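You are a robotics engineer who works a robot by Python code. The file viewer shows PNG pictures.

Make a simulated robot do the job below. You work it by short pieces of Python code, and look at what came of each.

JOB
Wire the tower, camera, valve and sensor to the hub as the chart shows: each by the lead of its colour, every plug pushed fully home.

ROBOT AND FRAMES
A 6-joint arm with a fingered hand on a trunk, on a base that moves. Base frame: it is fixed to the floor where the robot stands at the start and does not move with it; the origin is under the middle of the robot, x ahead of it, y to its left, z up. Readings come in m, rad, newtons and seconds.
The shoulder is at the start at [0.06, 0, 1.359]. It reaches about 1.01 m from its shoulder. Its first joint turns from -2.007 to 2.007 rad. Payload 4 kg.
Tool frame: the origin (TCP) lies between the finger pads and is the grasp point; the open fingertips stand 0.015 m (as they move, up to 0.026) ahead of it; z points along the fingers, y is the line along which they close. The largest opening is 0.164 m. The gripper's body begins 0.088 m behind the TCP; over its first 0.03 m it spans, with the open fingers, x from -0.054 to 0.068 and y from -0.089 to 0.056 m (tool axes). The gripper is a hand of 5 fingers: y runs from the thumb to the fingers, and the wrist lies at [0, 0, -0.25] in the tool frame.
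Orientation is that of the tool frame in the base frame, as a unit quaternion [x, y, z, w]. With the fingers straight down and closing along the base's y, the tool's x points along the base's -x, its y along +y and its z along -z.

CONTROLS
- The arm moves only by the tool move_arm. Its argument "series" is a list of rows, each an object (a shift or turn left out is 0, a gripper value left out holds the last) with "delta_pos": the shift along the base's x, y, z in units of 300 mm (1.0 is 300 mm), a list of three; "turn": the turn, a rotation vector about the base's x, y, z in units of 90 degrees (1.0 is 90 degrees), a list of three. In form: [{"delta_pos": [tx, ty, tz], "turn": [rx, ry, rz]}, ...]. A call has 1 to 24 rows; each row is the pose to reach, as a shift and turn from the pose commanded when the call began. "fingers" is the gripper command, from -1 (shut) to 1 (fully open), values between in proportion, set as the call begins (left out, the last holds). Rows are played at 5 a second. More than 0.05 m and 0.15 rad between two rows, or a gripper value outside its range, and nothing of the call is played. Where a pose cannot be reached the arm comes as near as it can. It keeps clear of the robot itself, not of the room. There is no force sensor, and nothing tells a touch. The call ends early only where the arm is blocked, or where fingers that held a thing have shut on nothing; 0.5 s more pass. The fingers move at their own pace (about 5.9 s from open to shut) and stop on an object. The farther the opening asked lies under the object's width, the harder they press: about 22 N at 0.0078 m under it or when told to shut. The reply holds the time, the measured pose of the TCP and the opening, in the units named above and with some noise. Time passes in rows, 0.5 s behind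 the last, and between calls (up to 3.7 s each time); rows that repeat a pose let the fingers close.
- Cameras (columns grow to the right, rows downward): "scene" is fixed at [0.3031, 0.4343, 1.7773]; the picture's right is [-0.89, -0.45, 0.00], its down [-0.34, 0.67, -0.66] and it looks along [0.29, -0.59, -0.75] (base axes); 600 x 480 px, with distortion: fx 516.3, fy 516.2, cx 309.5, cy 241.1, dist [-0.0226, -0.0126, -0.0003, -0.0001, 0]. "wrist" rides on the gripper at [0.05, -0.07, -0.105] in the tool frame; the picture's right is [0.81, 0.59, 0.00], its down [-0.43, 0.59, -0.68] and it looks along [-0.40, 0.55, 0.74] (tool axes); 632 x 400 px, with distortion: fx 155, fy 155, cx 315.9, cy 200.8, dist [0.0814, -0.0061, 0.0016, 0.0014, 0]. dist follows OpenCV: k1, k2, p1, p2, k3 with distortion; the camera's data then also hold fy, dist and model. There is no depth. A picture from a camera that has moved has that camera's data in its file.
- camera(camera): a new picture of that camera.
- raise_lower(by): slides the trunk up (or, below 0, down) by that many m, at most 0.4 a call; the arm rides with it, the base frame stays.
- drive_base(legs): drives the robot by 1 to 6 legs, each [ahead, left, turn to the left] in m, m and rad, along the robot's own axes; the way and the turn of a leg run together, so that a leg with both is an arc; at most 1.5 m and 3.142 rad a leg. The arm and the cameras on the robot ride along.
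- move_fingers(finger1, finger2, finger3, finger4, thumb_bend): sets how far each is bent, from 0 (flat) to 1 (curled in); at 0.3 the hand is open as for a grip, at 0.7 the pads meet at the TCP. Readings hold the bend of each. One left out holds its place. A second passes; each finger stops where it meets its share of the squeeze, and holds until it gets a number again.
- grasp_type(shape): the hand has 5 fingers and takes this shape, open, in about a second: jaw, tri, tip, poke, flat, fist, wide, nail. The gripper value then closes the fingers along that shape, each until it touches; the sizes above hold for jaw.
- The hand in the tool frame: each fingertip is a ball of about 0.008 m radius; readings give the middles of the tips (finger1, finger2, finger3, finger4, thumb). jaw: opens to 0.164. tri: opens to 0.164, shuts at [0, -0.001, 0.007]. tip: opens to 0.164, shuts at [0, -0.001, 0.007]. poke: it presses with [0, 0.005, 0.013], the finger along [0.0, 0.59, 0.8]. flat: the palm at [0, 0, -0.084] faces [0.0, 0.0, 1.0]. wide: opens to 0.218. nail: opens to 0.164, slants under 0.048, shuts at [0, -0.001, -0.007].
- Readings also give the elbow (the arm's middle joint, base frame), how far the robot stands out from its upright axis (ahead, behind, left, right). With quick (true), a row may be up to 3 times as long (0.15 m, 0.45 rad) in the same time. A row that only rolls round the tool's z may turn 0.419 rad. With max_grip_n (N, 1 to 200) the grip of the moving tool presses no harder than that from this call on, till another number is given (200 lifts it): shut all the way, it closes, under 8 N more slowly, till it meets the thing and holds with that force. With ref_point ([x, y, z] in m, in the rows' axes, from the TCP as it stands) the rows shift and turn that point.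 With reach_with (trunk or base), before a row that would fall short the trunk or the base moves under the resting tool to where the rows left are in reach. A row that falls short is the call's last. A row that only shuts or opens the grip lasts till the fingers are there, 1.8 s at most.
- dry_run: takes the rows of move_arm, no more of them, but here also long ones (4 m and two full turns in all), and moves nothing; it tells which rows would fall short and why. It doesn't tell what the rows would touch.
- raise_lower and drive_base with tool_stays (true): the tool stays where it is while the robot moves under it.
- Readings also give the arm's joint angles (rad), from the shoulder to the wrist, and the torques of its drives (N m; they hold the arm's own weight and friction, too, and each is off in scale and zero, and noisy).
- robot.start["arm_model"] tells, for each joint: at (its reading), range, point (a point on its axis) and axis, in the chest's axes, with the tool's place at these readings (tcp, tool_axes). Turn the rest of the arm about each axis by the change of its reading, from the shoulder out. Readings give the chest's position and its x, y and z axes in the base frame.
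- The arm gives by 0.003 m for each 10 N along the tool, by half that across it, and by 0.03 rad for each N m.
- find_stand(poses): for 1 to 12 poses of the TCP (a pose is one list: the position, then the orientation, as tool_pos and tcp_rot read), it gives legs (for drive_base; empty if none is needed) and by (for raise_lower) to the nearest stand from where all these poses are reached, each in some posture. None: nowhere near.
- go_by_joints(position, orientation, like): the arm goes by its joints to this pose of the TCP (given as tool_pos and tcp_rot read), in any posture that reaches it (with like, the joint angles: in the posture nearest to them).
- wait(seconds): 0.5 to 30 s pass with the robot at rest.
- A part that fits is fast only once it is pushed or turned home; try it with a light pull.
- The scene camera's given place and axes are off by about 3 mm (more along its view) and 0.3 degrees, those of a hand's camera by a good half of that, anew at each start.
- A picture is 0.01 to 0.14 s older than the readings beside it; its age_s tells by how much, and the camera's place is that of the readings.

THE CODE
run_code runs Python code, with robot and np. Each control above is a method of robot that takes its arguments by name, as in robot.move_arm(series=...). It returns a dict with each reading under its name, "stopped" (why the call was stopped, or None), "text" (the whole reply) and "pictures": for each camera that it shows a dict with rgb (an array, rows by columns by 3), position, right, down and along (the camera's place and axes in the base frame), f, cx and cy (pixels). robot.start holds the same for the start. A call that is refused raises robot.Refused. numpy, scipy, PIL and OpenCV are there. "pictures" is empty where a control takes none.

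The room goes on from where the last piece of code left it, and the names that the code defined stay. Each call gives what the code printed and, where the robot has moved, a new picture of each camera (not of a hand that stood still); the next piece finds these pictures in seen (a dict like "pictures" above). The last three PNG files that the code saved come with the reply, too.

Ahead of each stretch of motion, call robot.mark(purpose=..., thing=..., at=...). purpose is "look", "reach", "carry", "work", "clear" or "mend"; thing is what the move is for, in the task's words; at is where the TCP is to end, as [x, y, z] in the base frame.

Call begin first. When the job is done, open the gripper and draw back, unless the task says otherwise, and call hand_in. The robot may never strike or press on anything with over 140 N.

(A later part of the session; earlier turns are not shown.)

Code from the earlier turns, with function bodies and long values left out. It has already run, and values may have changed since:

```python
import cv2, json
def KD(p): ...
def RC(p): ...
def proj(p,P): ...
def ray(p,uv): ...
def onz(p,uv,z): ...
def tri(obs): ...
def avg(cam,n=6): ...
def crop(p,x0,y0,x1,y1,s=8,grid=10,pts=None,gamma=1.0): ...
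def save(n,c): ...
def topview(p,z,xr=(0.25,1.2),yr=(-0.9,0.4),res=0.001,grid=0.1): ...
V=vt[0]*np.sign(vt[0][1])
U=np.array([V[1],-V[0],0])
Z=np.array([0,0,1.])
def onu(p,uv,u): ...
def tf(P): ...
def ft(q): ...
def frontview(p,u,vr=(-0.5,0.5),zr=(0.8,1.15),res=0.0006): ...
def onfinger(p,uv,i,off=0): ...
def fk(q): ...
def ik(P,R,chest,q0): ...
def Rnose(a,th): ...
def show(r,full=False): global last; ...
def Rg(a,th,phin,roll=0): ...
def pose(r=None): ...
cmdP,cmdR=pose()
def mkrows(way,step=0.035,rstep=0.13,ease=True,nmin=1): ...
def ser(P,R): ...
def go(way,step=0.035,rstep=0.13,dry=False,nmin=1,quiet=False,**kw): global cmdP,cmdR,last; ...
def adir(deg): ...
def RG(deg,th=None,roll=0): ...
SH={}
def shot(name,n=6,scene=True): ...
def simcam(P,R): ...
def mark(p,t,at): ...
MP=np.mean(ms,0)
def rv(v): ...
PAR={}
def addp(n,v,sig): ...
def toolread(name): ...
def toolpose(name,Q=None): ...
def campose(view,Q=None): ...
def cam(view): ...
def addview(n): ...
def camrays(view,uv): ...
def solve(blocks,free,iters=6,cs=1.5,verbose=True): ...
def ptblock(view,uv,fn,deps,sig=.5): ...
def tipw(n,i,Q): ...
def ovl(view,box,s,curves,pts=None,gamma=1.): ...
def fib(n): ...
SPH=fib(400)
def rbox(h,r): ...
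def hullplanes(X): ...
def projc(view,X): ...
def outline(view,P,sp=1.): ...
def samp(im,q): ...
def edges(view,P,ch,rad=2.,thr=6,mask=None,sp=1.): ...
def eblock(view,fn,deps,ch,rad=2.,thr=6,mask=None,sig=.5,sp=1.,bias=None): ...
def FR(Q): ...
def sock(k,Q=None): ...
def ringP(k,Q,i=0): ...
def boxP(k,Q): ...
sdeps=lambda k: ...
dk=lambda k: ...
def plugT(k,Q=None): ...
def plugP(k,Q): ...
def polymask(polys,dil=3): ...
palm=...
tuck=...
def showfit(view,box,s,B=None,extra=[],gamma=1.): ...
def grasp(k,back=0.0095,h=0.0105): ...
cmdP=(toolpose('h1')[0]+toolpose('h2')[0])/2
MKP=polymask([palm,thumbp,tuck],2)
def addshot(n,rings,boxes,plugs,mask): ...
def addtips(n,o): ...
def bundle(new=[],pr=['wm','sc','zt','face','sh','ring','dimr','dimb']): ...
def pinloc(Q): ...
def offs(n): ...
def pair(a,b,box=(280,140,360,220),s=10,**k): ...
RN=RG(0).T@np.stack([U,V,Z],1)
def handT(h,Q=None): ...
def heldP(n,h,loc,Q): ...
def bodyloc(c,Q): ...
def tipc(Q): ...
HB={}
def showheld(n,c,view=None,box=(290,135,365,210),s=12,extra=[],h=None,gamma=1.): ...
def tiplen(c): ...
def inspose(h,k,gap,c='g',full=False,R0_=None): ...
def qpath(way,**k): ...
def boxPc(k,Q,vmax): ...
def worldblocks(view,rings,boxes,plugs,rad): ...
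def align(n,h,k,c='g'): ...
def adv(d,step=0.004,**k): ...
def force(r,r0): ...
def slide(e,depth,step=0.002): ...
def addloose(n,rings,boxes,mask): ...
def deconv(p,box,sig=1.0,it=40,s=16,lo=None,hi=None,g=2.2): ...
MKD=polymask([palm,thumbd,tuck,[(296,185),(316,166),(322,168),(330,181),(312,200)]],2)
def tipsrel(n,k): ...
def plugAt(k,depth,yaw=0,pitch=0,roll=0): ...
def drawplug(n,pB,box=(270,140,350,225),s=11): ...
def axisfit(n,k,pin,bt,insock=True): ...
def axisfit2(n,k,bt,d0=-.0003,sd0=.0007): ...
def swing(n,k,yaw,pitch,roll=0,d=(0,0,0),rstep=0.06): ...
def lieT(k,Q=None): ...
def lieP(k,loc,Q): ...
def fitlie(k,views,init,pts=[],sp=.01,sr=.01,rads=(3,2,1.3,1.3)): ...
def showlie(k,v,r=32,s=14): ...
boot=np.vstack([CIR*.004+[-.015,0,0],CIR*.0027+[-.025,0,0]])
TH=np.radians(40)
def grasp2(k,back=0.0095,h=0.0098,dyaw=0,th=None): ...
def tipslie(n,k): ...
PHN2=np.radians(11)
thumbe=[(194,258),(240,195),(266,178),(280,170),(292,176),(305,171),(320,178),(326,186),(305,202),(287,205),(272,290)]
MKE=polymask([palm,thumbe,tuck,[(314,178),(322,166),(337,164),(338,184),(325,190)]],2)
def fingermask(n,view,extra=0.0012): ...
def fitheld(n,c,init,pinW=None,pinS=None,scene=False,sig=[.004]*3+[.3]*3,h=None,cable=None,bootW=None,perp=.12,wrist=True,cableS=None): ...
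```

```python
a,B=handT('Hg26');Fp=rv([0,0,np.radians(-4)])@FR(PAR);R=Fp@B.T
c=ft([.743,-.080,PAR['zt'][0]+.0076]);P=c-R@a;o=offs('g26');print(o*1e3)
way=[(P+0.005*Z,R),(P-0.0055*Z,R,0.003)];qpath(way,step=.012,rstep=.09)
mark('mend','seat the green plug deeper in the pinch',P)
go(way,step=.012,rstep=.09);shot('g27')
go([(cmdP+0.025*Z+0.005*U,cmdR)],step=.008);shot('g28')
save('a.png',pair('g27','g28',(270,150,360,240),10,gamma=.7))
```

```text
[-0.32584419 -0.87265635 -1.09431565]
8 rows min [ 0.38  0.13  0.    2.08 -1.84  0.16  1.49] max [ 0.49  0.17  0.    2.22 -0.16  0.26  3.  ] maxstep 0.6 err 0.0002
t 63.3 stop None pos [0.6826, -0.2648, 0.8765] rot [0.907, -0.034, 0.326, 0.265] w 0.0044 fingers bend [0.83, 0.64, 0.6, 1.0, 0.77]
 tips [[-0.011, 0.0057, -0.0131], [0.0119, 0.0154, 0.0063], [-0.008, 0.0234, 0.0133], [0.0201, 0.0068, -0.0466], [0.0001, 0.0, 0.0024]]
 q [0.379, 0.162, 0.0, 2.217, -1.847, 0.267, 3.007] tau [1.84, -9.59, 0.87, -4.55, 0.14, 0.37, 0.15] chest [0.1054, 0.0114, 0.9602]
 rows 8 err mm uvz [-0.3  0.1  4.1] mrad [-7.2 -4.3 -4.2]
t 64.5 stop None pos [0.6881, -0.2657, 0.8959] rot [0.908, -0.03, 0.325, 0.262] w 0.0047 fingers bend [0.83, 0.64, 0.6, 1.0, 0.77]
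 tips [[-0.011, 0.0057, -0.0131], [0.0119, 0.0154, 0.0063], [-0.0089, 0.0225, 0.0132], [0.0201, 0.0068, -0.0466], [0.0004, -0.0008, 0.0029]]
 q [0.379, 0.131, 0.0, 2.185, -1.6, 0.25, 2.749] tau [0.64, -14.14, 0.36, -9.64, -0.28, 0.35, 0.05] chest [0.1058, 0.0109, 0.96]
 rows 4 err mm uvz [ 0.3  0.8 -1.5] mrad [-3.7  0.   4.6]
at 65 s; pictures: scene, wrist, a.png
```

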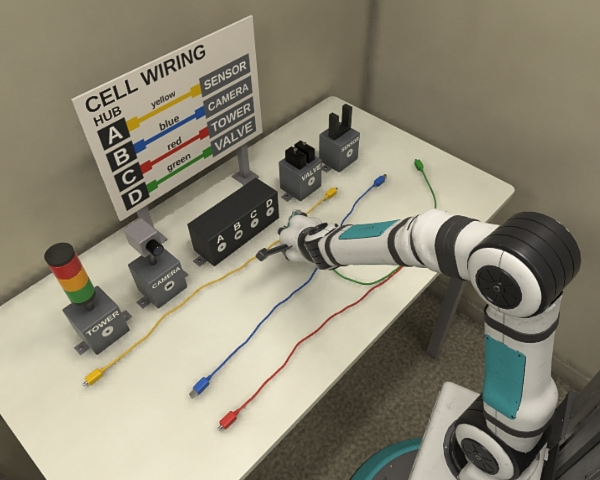

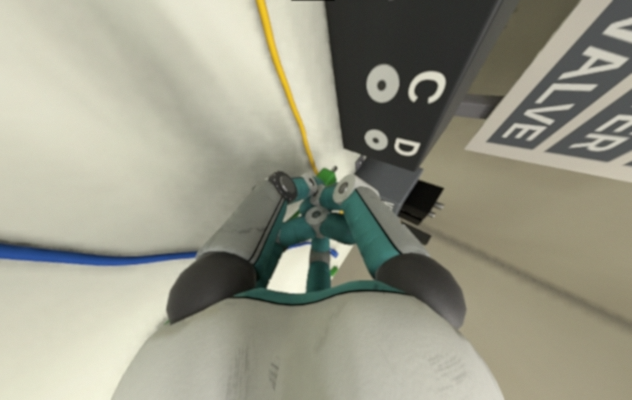

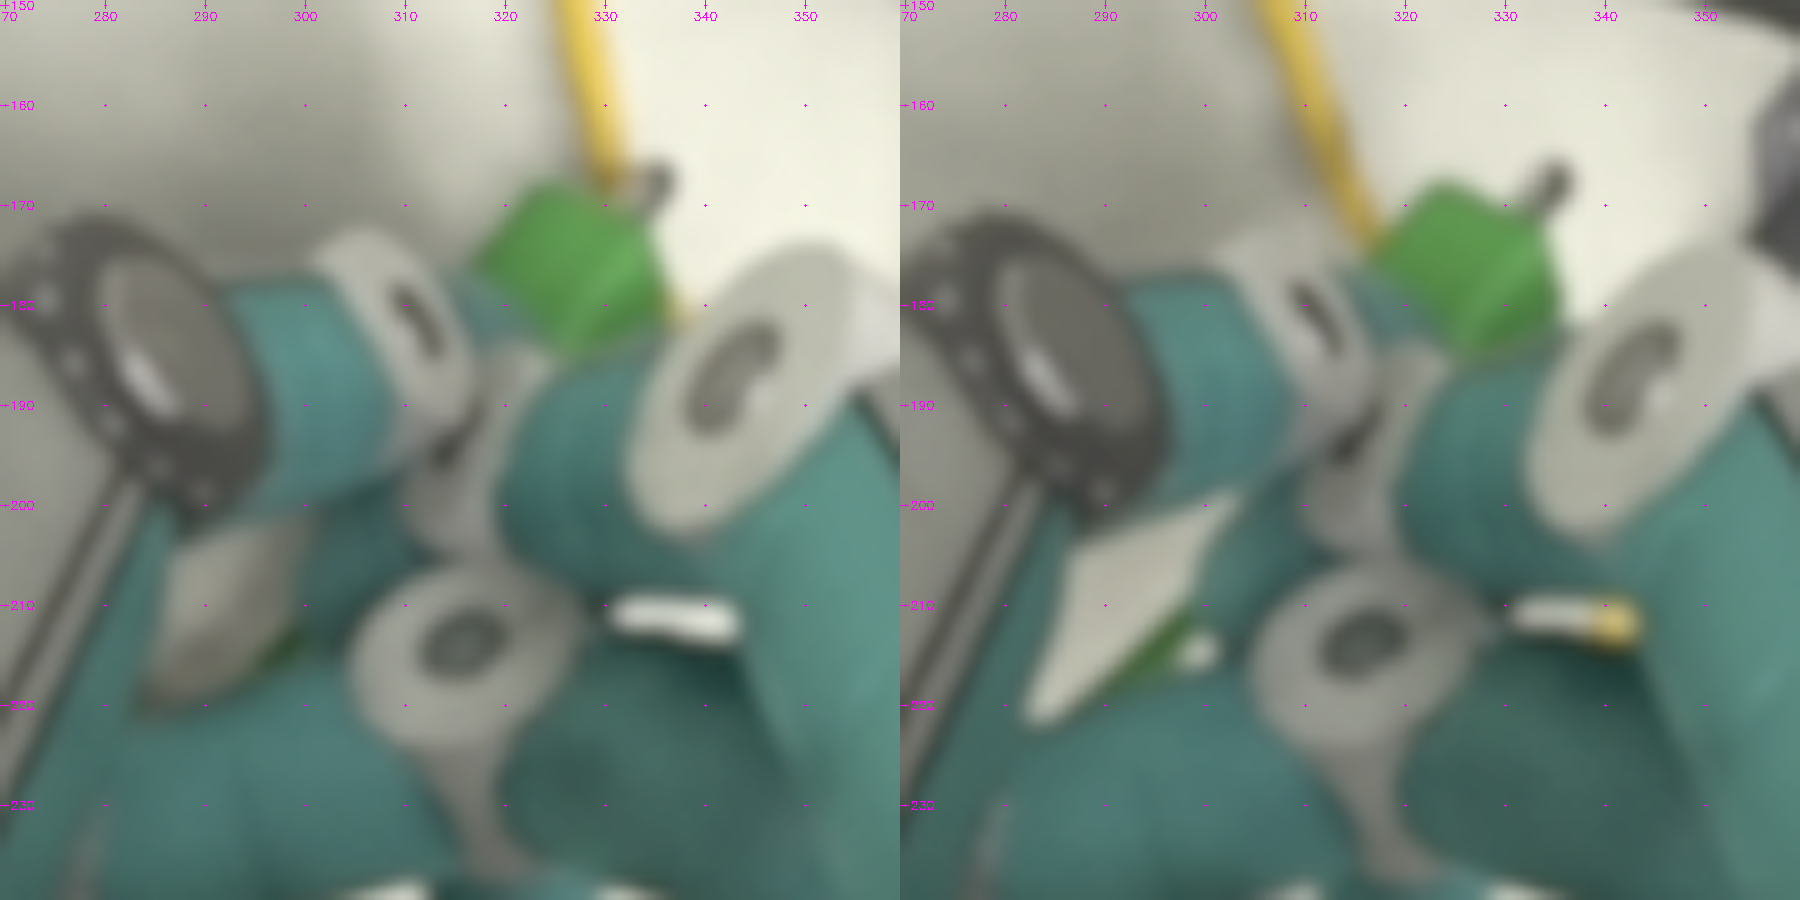

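```python
addloose('g27',['C','D'],['hub'],MKE);addloose('g28',['C','D'],['hub'],MKE)
fitheld('g27','g',PAR['Hg26'].copy(),(334.4,168.3),cable=(298.5,214));fitheld('g28','g',PAR['Hg26'].copy(),(334.2,168.2),cable=(296,213.8))
print('lowest on table',heldP('g27','Hg27',bodyloc('g',PAR),PAR)[:,2].min()-PAR['zt'],[tipw('g27',i,PAR)[2]-PAR['zt'] for i in(2,4)])
align('g27','Hg27','D');align('g28','Hg28','D')
P,R=inspose('Hg28','D',0.012)
mark('carry','left plug of the green lead, to hub socket D',P)
show(robot.raise_lower(by=-0.06,tool_stays=True))
way=[(P-0.006*U,R),(P,R,.004)];qpath(way,step=.012,rstep=.06)
go(way,step=.012,rstep=.06);shot('g29')
addloose('g29',['B','C','D'],['hub'],MKE);e=align('g29','Hg28','D');HB['g29']=([],[])
save('a.png',np.hstack([deconv(SH['g29'],(285,145,360,220),s=12,it=15),showheld('g29','g',h='Hg28',box=(285,145,360,220),gamma=.7)]))
```

```text
Hg27 mm [ 5.16 -9.39 -0.26] roll,pitch,yaw [11.6  1.8 11.1] sd [0.6  0.46 0.69] [3.6 1.5 1.4]
 tips in plug (f1,f2,f3,th) [[-31.2, 9.3, 12.7], [-1.0, 2.2, 18.5], [-10.0, -13.1, 4.5], [-12.6, 13.7, 7.3]] res [[0.1, -0.8, 0.9], [0.3, 0.0], [0.2]]
Hg28 mm [ 4.71 -8.93 -0.8 ] roll,pitch,yaw [12.   0.8  9.7] sd [0.61 0.47 0.72] [3.4 1.5 1.5]
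 tips in plug (f1,f2,f3,th) [[-30.7, 8.4, 14.0], [-0.3, 1.9, 19.1], [-10.0, -13.1, 4.6], [-11.8, 13.8, 7.6]] res [[0.1, -0.5, 0.9], [-0.0, 0.9], [0.2]]
lowest on table [-0.00187454] [array([0.01162241]), array([0.01289263])]
tip - socket (in, left, up) mm [-50.38  -1.54 -38.43] yaw,pitch,roll [-1.1  0.6 -3.3] T [ 0.6  0.  -1.5 -0.8 -0.1 -2.5]
tip - socket (in, left, up) mm [-44.92  -1.26 -17.79] yaw,pitch,roll [-1.7 -0.3 -2.7] T [ 0.6 -0.7  0.1 -0.8 -1.3 -2.7]
t 66.0 stop None pos [0.6876, -0.2677, 0.8963] rot [0.908, -0.03, 0.325, 0.262] w 0.0047 fingers bend [0.83, 0.64, 0.6, 1.0, 0.77]
 tips [[-0.011, 0.0057, -0.0131], [0.0119, 0.0154, 0.0063], [-0.0089, 0.0225, 0.0132], [0.0201, 0.0068, -0.0466], [0.0004, -0.0008, 0.0029]]
 q [0.38, 0.033, 0.0, 2.128, -1.047, 0.288, 2.176] tau [0.24, -11.88, 0.11, -10.06, -0.32, -0.34, 0.01] chest [0.1043, 0.01, 0.9011]
6 rows min [ 0.4   0.04  0.    1.95 -0.85  0.26  1.14] max [0.49 0.1  0.   2.09 0.1  0.31 1.99] maxstep 0.33 err 0.0
t 67.4 stop None pos [0.7189, -0.2753, 0.9163] rot [0.922, -0.068, 0.354, 0.142] w 0.0047 fingers bend [0.83, 0.64, 0.6, 1.0, 0.77]
 tips [[-0.011, 0.0057, -0.0131], [0.0119, 0.0154, 0.0063], [-0.0089, 0.0225, 0.0132], [0.0201, 0.0068, -0.0466], [0.0004, -0.0008, 0.0029]]
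 q [0.487, 0.094, 0.0, 1.965, 0.086, 0.3, 1.159] tau [0.11, -14.19, 0.39, -10.76, -0.05, -0.92, 0.04] chest [0.1045, 0.0099, 0.9012]
 rows 6 err mm uvz [-1.   2.7 -1.1] mrad [-2.8 -0.4 -1.9]
tip - socket (in, left, up) mm [-11.95   1.36  -1.51] yaw,pitch,roll [-0.1 -0.3 12.1] T [ 0.7 -1.5 -0.6 -2.1 -2.9 -0.3]
at 67 s; pictures: scene, wrist, a.png
```

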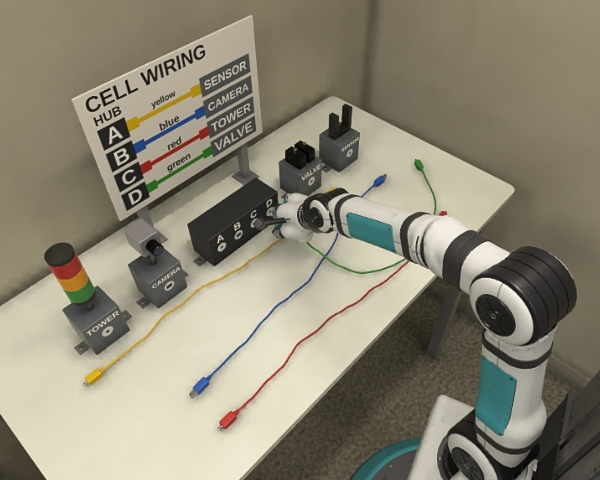

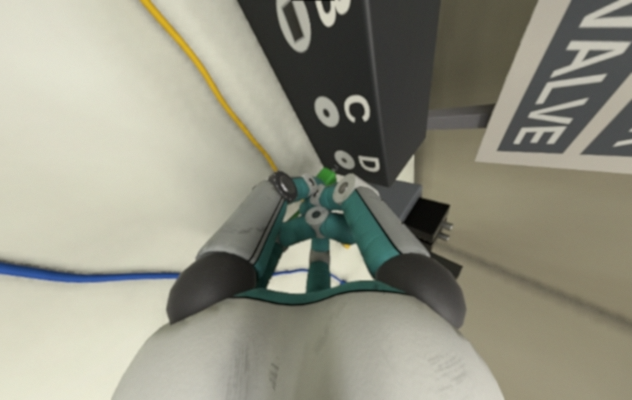

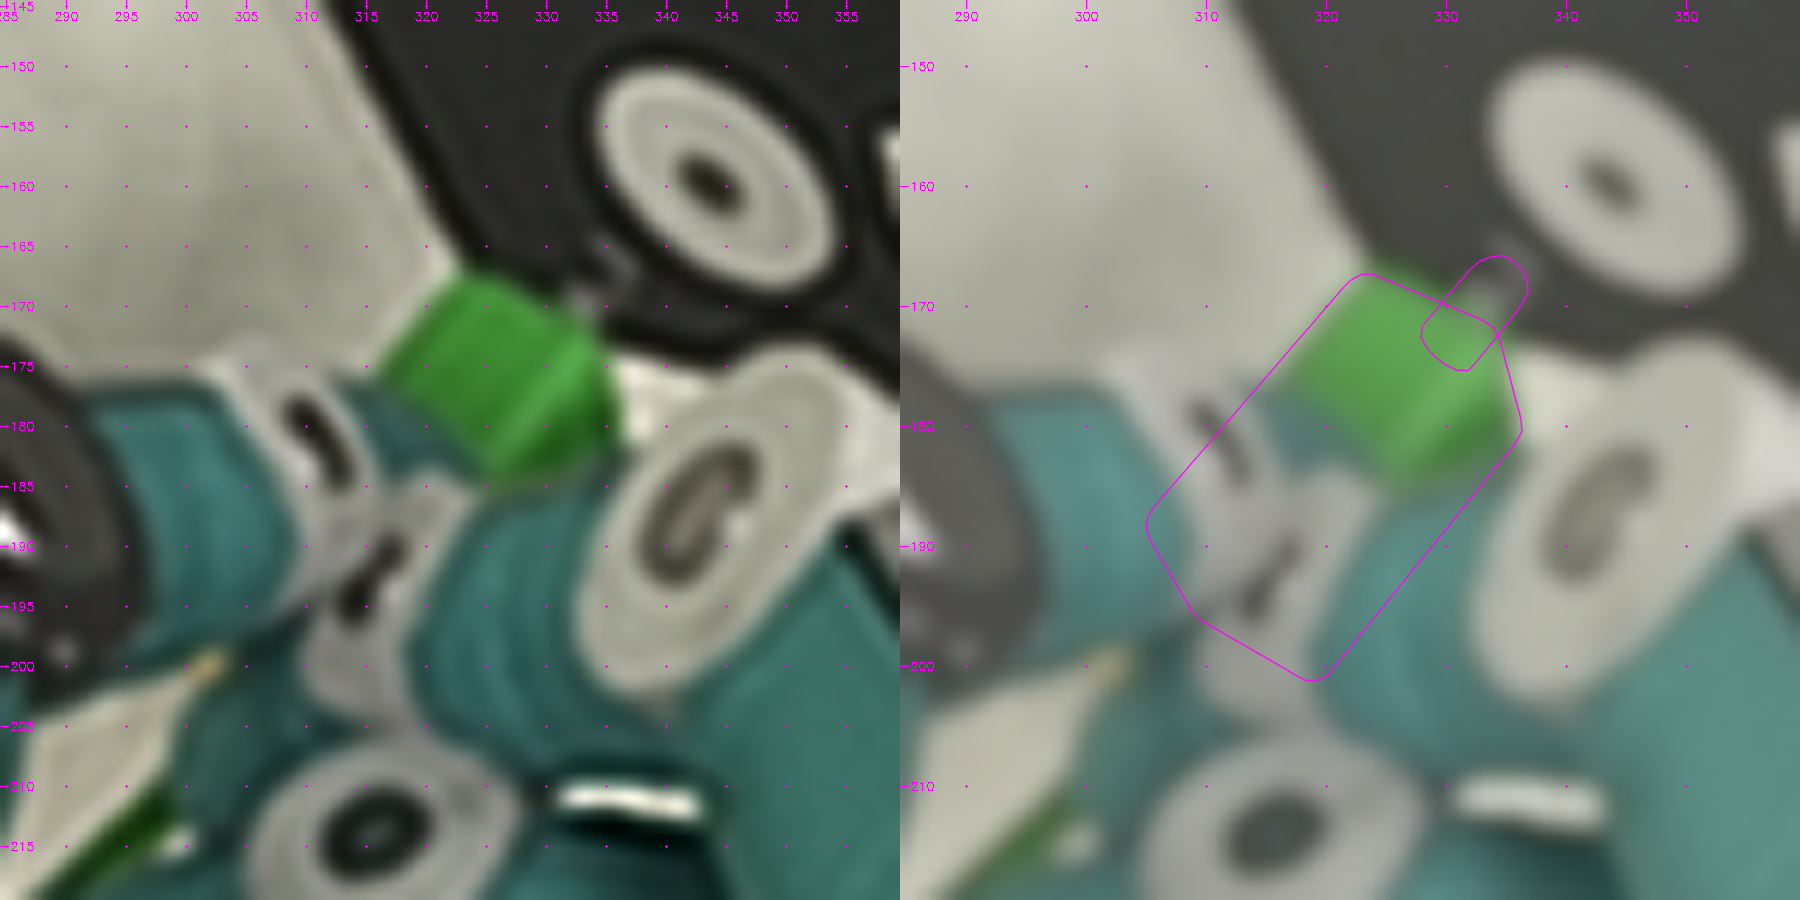

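```python
def losshift(h,d):
    a,B=handT(h);v=MP+PAR['wm'][:3]-(a+B[:,0]*.022);PAR[h][:3]+=RN.T@(v/np.linalg.norm(v)*d)
losshift('Hg28',.0009);e=align('g29','Hg28','D')
mark('work','push the green plug into hub socket D',cmdP+FR(PAR)@[0.024,0,0])
adv([-e[0]-0.002,-e[1],-e[2]]);shot('g30')
addloose('g30',['B','C','D'],['hub'],MKE);e=align('g30','Hg28','D');HB['g30']=([],[])
def two(n,h,c='g',box=(295,145,360,210),s=14):
    HB.setdefault(n,([],[]));return np.hstack([deconv(SH[n],box,s=s,it=15),showheld(n,c,h=h,box=box,s=s,gamma=.7)])
save('a.png',two('g30','Hg28'))
```

```text
tip - socket (in, left, up) mm [-12.37   1.91  -0.93] yaw,pitch,roll [-0.1 -0.3 12.1] T [ 0.7 -1.5 -0.6 -2.1 -2.9 -0.3]
t 68.6 stop None pos [0.7293, -0.2833, 0.9166] rot [0.922, -0.068, 0.354, 0.142] w 0.0047 fingers bend [0.83, 0.64, 0.6, 1.0, 0.77]
 tips [[-0.011, 0.0057, -0.0131], [0.0119, 0.0154, 0.0063], [-0.0089, 0.0225, 0.0132], [0.0201, 0.0068, -0.0466], [0.0004, -0.0008, 0.0029]]
 q [0.489, 0.124, 0.0, 1.927, 0.087, 0.309, 1.155] tau [0.69, -14.02, 0.51, -11.02, 0.01, -0.84, 0.04] chest [0.1045, 0.0098, 0.9012]
 rows 3 err mm uvz [ 0.8 -0.1 -1.7] mrad [-2.8 -0.4 -1.9]
tip - socket (in, left, up) mm [-1.11 -1.26  0.65] yaw,pitch,roll [-0.1 -0.3 12.2] T [ 0.1  0.2  0.6 -3.7 -4.4 -1.7]
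at 69 s; pictures: scene, wrist, a.png
```

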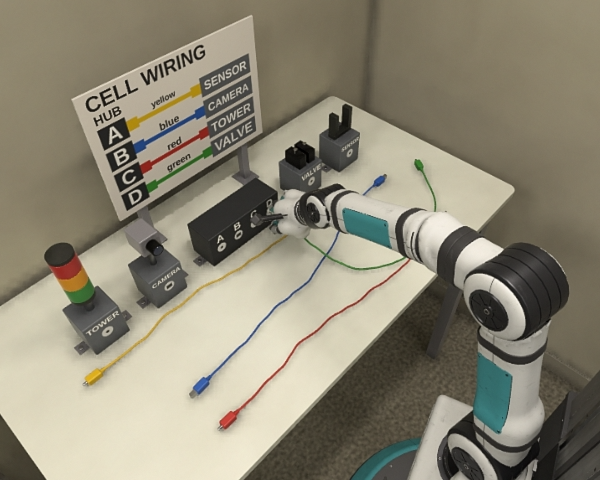

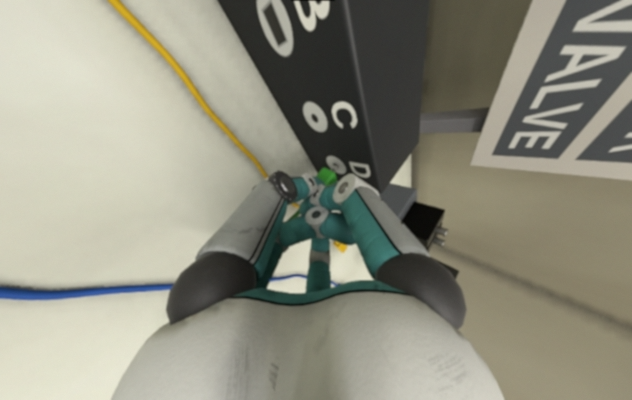

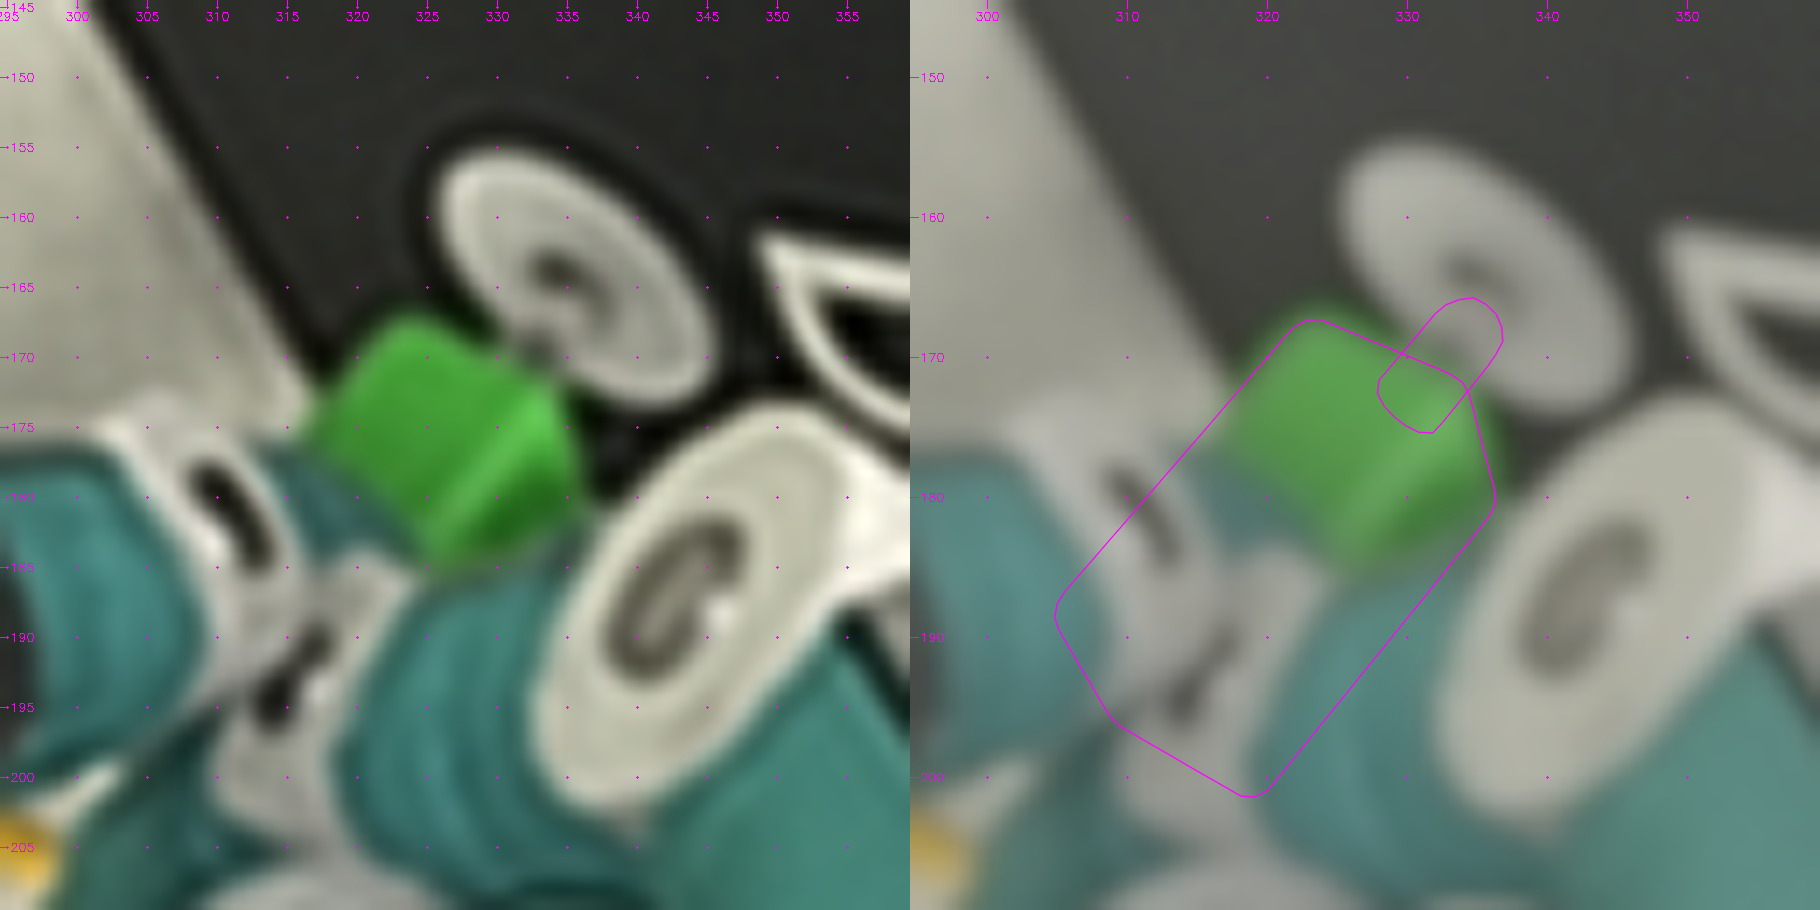

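```python
e[1:]*=0.5
slide(e,0.011,step=0.0035);shot('g31');print('F',force(last,SH['g30']['r']))
addloose('g31',['B','C','D'],['hub'],MKE);e=align('g31','Hg28','D');tipsrel('g31','D')
def homeview(n,k,roll,c='g',box=(290,145,355,210),s=14):
    p,B=plugAt(k,.010 if c!='b' else .010,0,0,roll);return np.hstack([deconv(SH[n],box,s=s,it=15),showfit(n,box,s,[],[p+x@B.T for x in(bodyloc(c,PAR),boot)]+[ringP(k,PAR)],gamma=.7)])
save('a.png',homeview('g31','D',12))
```

```text
t 69.8 stop None pos [0.7367, -0.2843, 0.9188] rot [0.922, -0.069, 0.353, 0.143] w 0.0046 fingers bend [0.83, 0.64, 0.59, 1.0, 0.77]
 tips [[-0.011, 0.0057, -0.0131], [0.0119, 0.0154, 0.0063], [-0.012, 0.0216, 0.0137], [0.0201, 0.0068, -0.0466], [-0.0004, 0.0005, 0.0029]]
 q [0.482, 0.147, 0.0, 1.895, 0.065, 0.319, 1.182] tau [-0.07, -14.16, 0.57, -13.29, -0.02, -1.98, 0.01] chest [0.1059, 0.0102, 0.901]
 rows 4 err mm uvz [-3.9  0.4  0.8] mrad [-3.8  1.3 -4.8]
F [ 6.3 -0.1  0.4]
tip - socket (in, left, up) mm [ 6.65 -0.66  0.74] yaw,pitch,roll [-0.2 -0.1 12.1] T [ 0.4 -0.3 -1.3 -1.5 -4.2  0.2]
g31 tips rel. socket f1,f2,f3,th [[-48.7, 4.3, 15.5], [-18.3, -3.2, 19.2], [-29.9, -14.6, -0.8], [-30.2, 9.4, 10.2]] mid [-30.1  -2.6   4.7]
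at 70 s; pictures: scene, wrist, a.png
```

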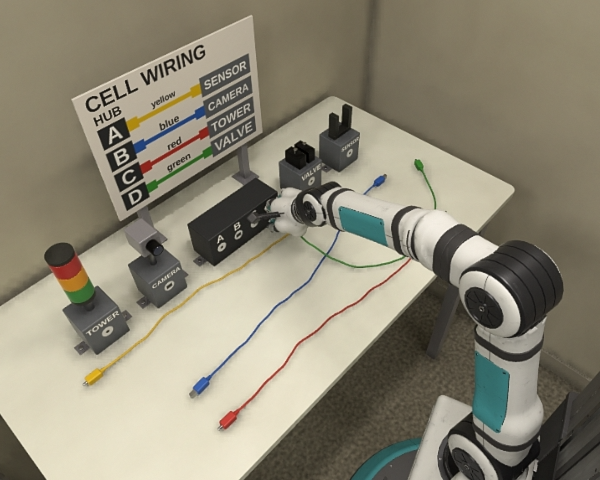

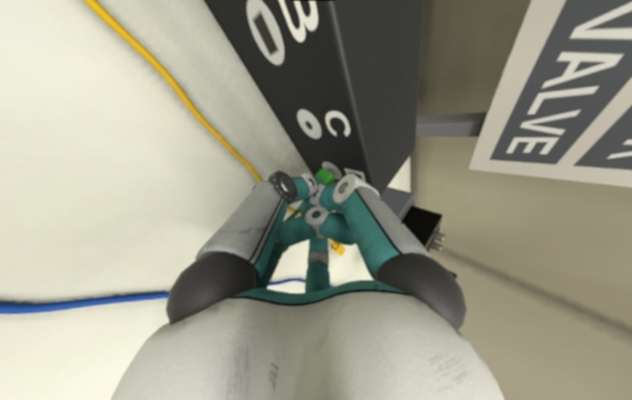

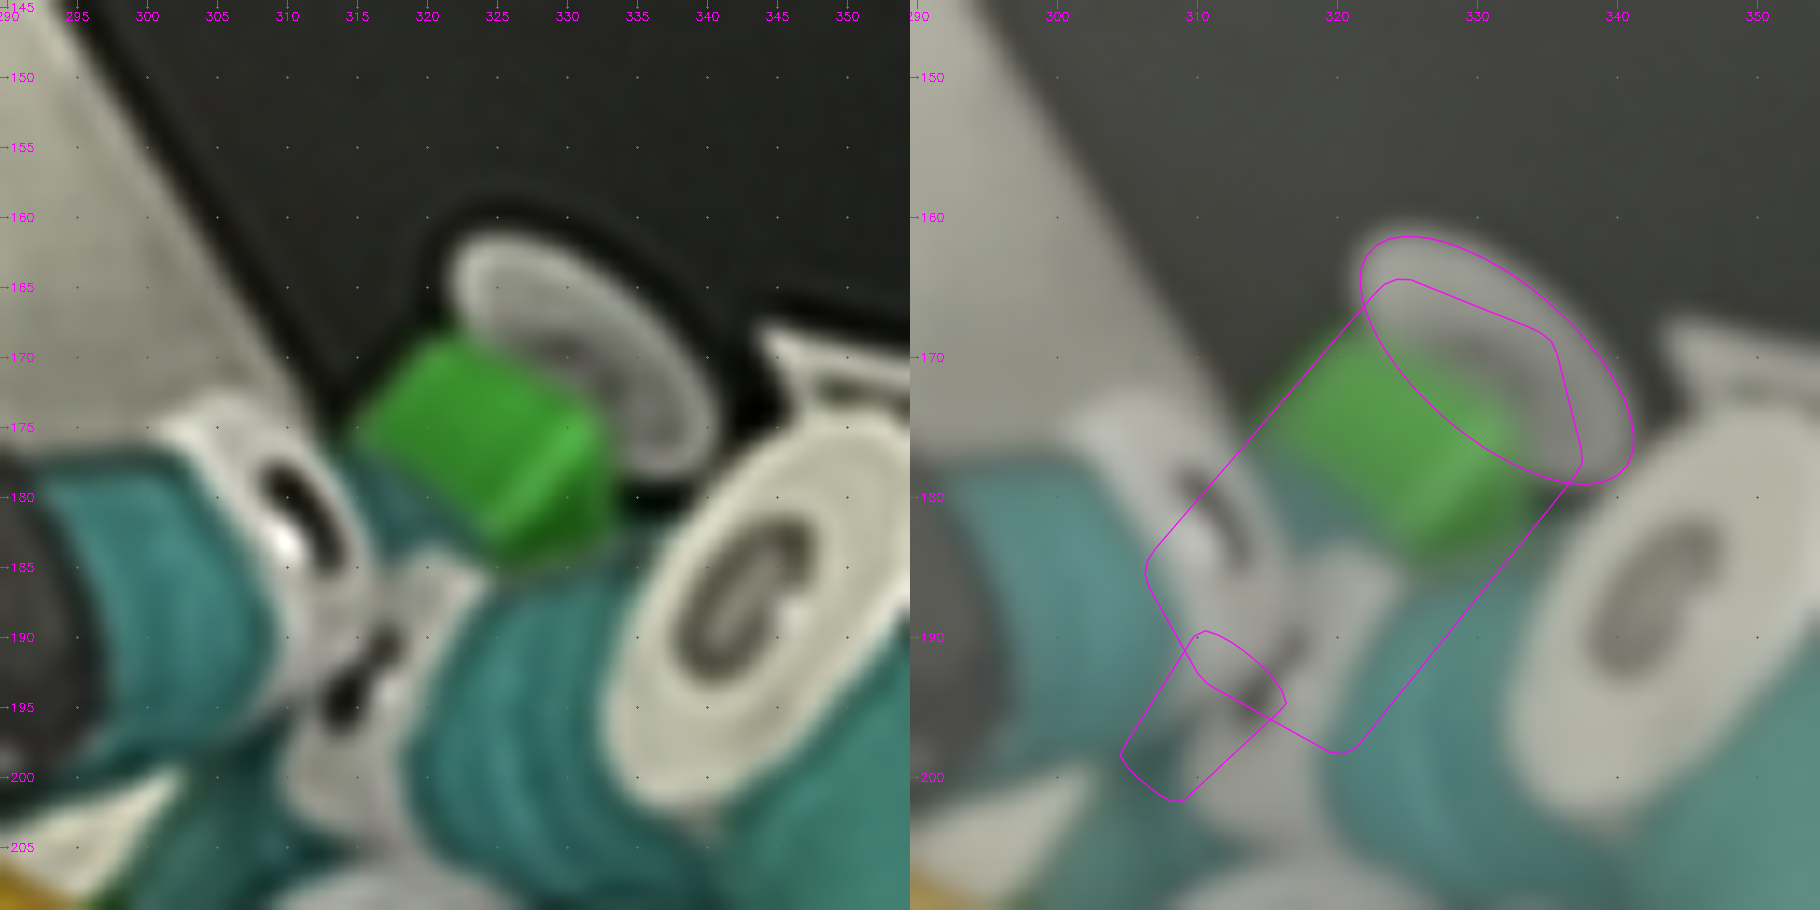

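```python
adv([0.009,0,0],step=0.003);shot('g32');print('F',force(last,SH['g30']['r']))
addloose('g32',['B','C','D'],['hub'],MKE);e=align('g32','Hg28','D');tipsrel('g32','D')
save('a.png',homeview('g32','D',12))
```

```text
t 70.7 stop None pos [0.7434, -0.2868, 0.9178] rot [0.923, -0.07, 0.352, 0.143] w 0.0043 fingers bend [0.83, 0.64, 0.58, 1.0, 0.77]
 tips [[-0.011, 0.0057, -0.0131], [0.0119, 0.0154, 0.0063], [-0.0164, 0.0204, 0.0143], [0.0201, 0.0068, -0.0466], [-0.0002, -0.0005, 0.0018]]
 q [0.478, 0.168, 0.0, 1.869, 0.054, 0.328, 1.196] tau [0.22, -13.73, 0.2, -13.33, 0.0, -2.47, -0.02] chest [0.1056, 0.0104, 0.901]
 rows 3 err mm uvz [-5.8 -0.  -0.2] mrad [-2.7  3.6 -6.8]
F [ 9.1 -1.  -0.6]
tip - socket (in, left, up) mm [13.75 -0.7   1.1 ] yaw,pitch,roll [-0.2 -0.1 12.2] T [ 0.5  0.1  0.1 -1.9 -5.8 -0.1]
g32 tips rel. socket f1,f2,f3,th [[-41.6, 4.2, 15.9], [-11.2, -3.3, 19.6], [-25.6, -14.3, -4.1], [-23.8, 10.5, 11.3]] mid [-24.7  -1.9   3.6]
at 71 s; pictures: scene, wrist, a.png
```

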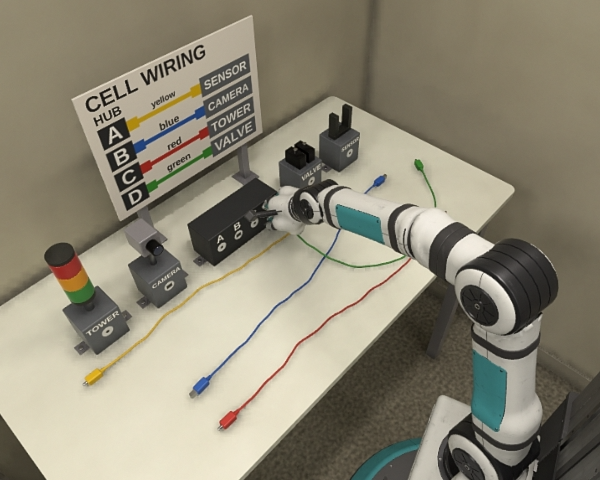

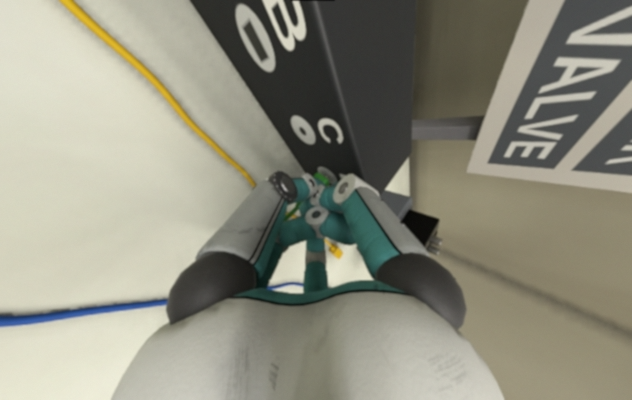

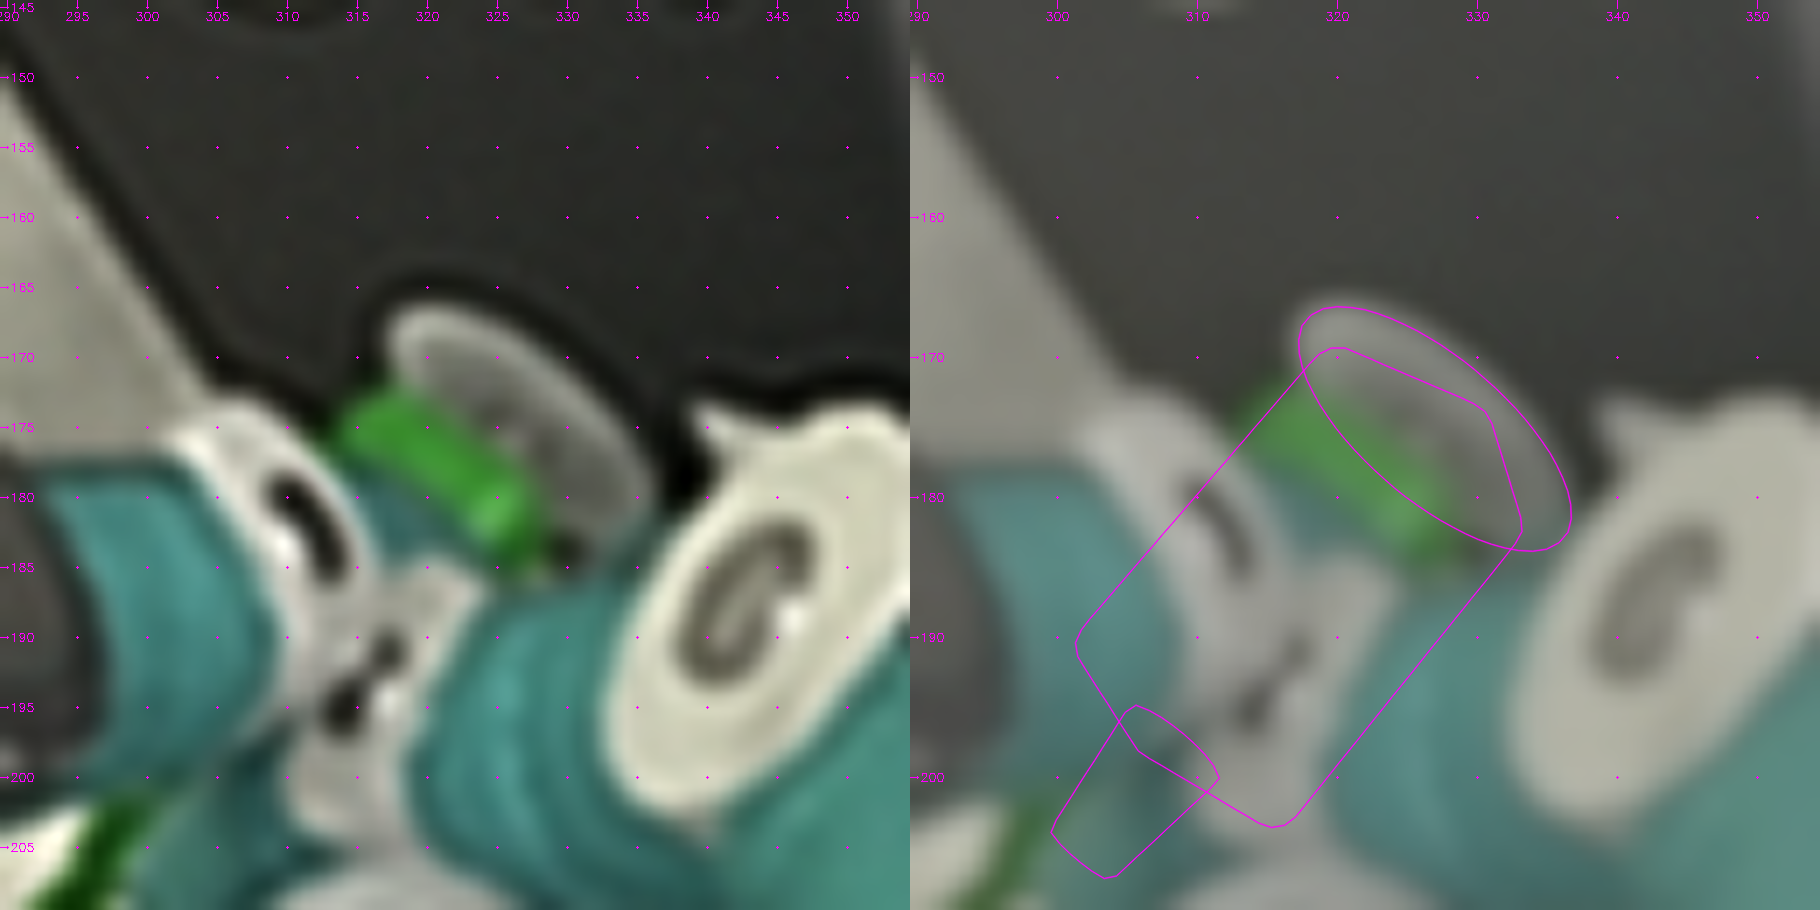

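```python
adv([-0.006,0,0.0005],step=0.006)
show(robot.move_fingers(finger3=0.57,thumb_bend=0.63));shot('g33')
addloose('g33',['B','C','D'],['hub'],MKP|MKE);tipsrel('g33','D')
save('a.png',homeview('g33','D',12,box=(275,145,355,225),s=11))
```

```text
t 71.3 stop None pos [0.7429, -0.2868, 0.918] rot [0.922, -0.068, 0.354, 0.142] w 0.0044 fingers bend [0.83, 0.64, 0.59, 1.0, 0.77]
 tips [[-0.011, 0.0057, -0.0131], [0.0119, 0.0154, 0.0063], [-0.0159, 0.0194, 0.0145], [0.0201, 0.0068, -0.0466], [-0.0002, -0.0005, 0.0018]]
 q [0.48, 0.161, 0.0, 1.88, 0.061, 0.319, 1.187] tau [1.0, -14.04, 0.22, -10.17, -0.04, -0.86, 0.17] chest [0.1056, 0.0091, 0.901]
 rows 2 err mm uvz [-0.3 -0.2 -0.5] mrad [-2.8 -0.4 -1.9]
t 72.6 stop None pos [0.7442, -0.2865, 0.9164] rot [0.922, -0.068, 0.355, 0.142] w 0.0183 fingers bend [0.82, 0.64, 0.52, 1.0, 0.63]
 tips [[-0.0114, 0.0038, -0.0127], [0.0119, 0.0154, 0.0063], [-0.0252, 0.0336, 0.012], [0.0201, 0.0068, -0.0466], [0.0003, -0.0223, 0.0066]]
 q [0.48, 0.161, 0.0, 1.881, 0.066, 0.316, 1.182] tau [0.42, -15.22, 0.28, -10.71, 0.02, -0.83, -0.02] chest [0.1057, 0.0091, 0.901]
g33 tips rel. socket f1,f2,f3,th [[-42.1, 6.2, 13.9], [-11.5, -3.0, 18.7], [-33.0, -28.3, -6.5], [-21.6, 31.6, 2.7]] mid [-27.3   1.6  -1.9]
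at 73 s; pictures: scene, wrist, a.png
```

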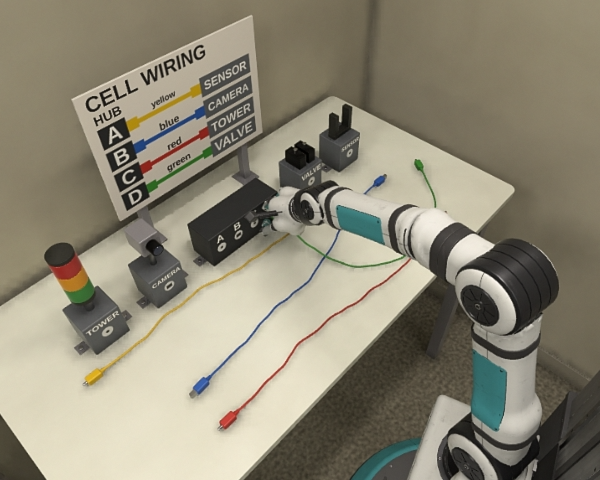

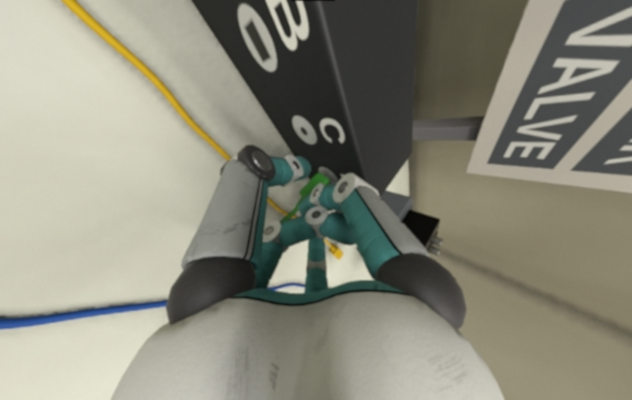

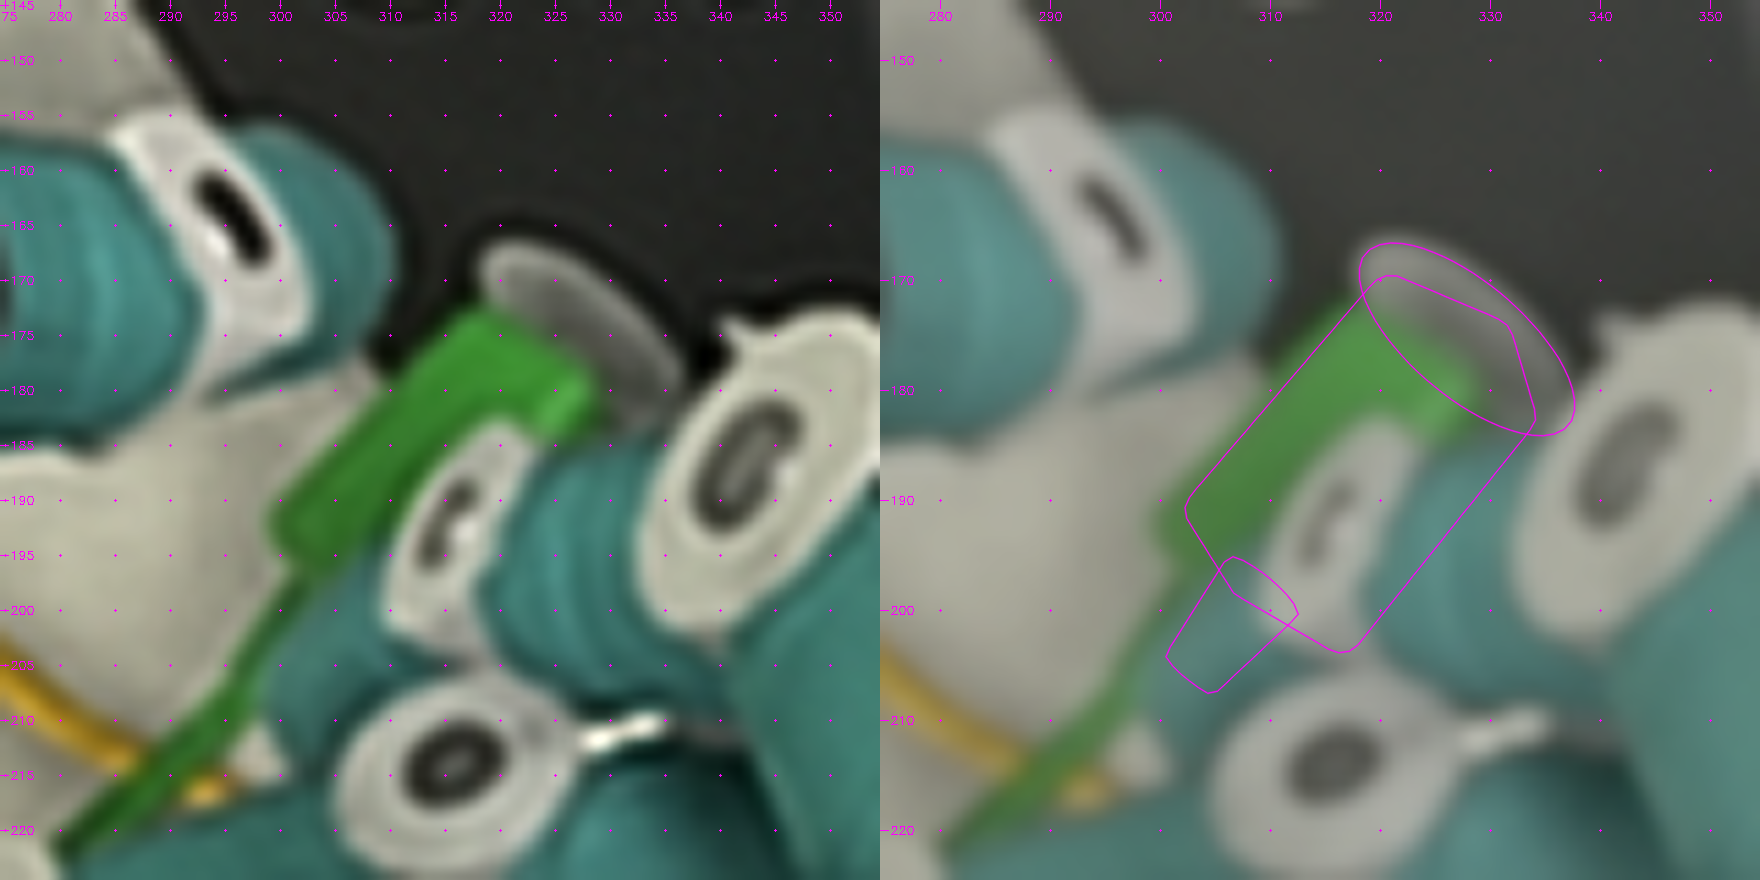

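```python
PINB=np.array([-0.0037,-0.0012,0.007])
def behind(k,a,yaw=-3,th=46,b=0,c=0):
    R=RG(yaw,np.radians(th));return sock(k)+FR(PAR)@[a,b,c]-R@PINB,R
P,R=behind('D',-0.0475)
mark('work','push the green plug home in hub socket D',P+0.012*U)
go([(P,R)],step=0.012)
show(robot.move_fingers(finger2=0.615,finger3=0.675,thumb_bend=0.675));shot('g34')
addloose('g34',['B','C','D'],['hub'],MKD|MKE);tipsrel('g34','D')
save('a.png',homeview('g34','D',12,box=(275,135,355,215),s=11))
```

```text
t 73.7 stop None pos [0.7176, -0.2877, 0.9111] rot [0.921, -0.007, 0.37, 0.123] w 0.0184 fingers bend [0.82, 0.64, 0.56, 1.0, 0.63]
 tips [[-0.0114, 0.0038, -0.0127], [0.0119, 0.0154, 0.0063], [-0.0219, 0.0302, 0.0074], [0.0201, 0.0068, -0.0466], [0.0003, -0.0223, 0.0066]]
 q [0.559, 0.113, 0.0, 1.963, 0.546, 0.319, 0.572] tau [0.82, -13.77, 0.45, -10.45, 0.12, -0.54, 0.08] chest [0.1055, 0.009, 0.901]
 rows 3 err mm uvz [-0.   1.7 -1.7] mrad [1.2 1.6 3.7]
t 74.9 stop None pos [0.7177, -0.2878, 0.9109] rot [0.921, -0.008, 0.37, 0.124] w 0.0132 fingers bend [0.82, 0.61, 0.65, 1.0, 0.67]
 tips [[-0.0114, 0.0038, -0.0127], [0.0154, 0.0212, 0.0072], [-0.0098, 0.0135, 0.0083], [0.0201, 0.0068, -0.0466], [0.0, -0.0139, 0.0057]]
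 q [0.557, 0.113, 0.0, 1.963, 0.543, 0.319, 0.578] tau [0.66, -14.53, 0.07, -10.72, 0.21, -0.68, 0.08] chest [0.1056, 0.0091, 0.901]
g34 tips rel. socket f1,f2,f3,th [[-65.4, -4.9, 7.5], [-30.1, -14.8, 15.9], [-47.6, -14.4, -3.8], [-47.5, 14.7, -1.4]] mid [-47.6   0.1  -2.6]
at 75 s; pictures: scene, wrist, a.png
```

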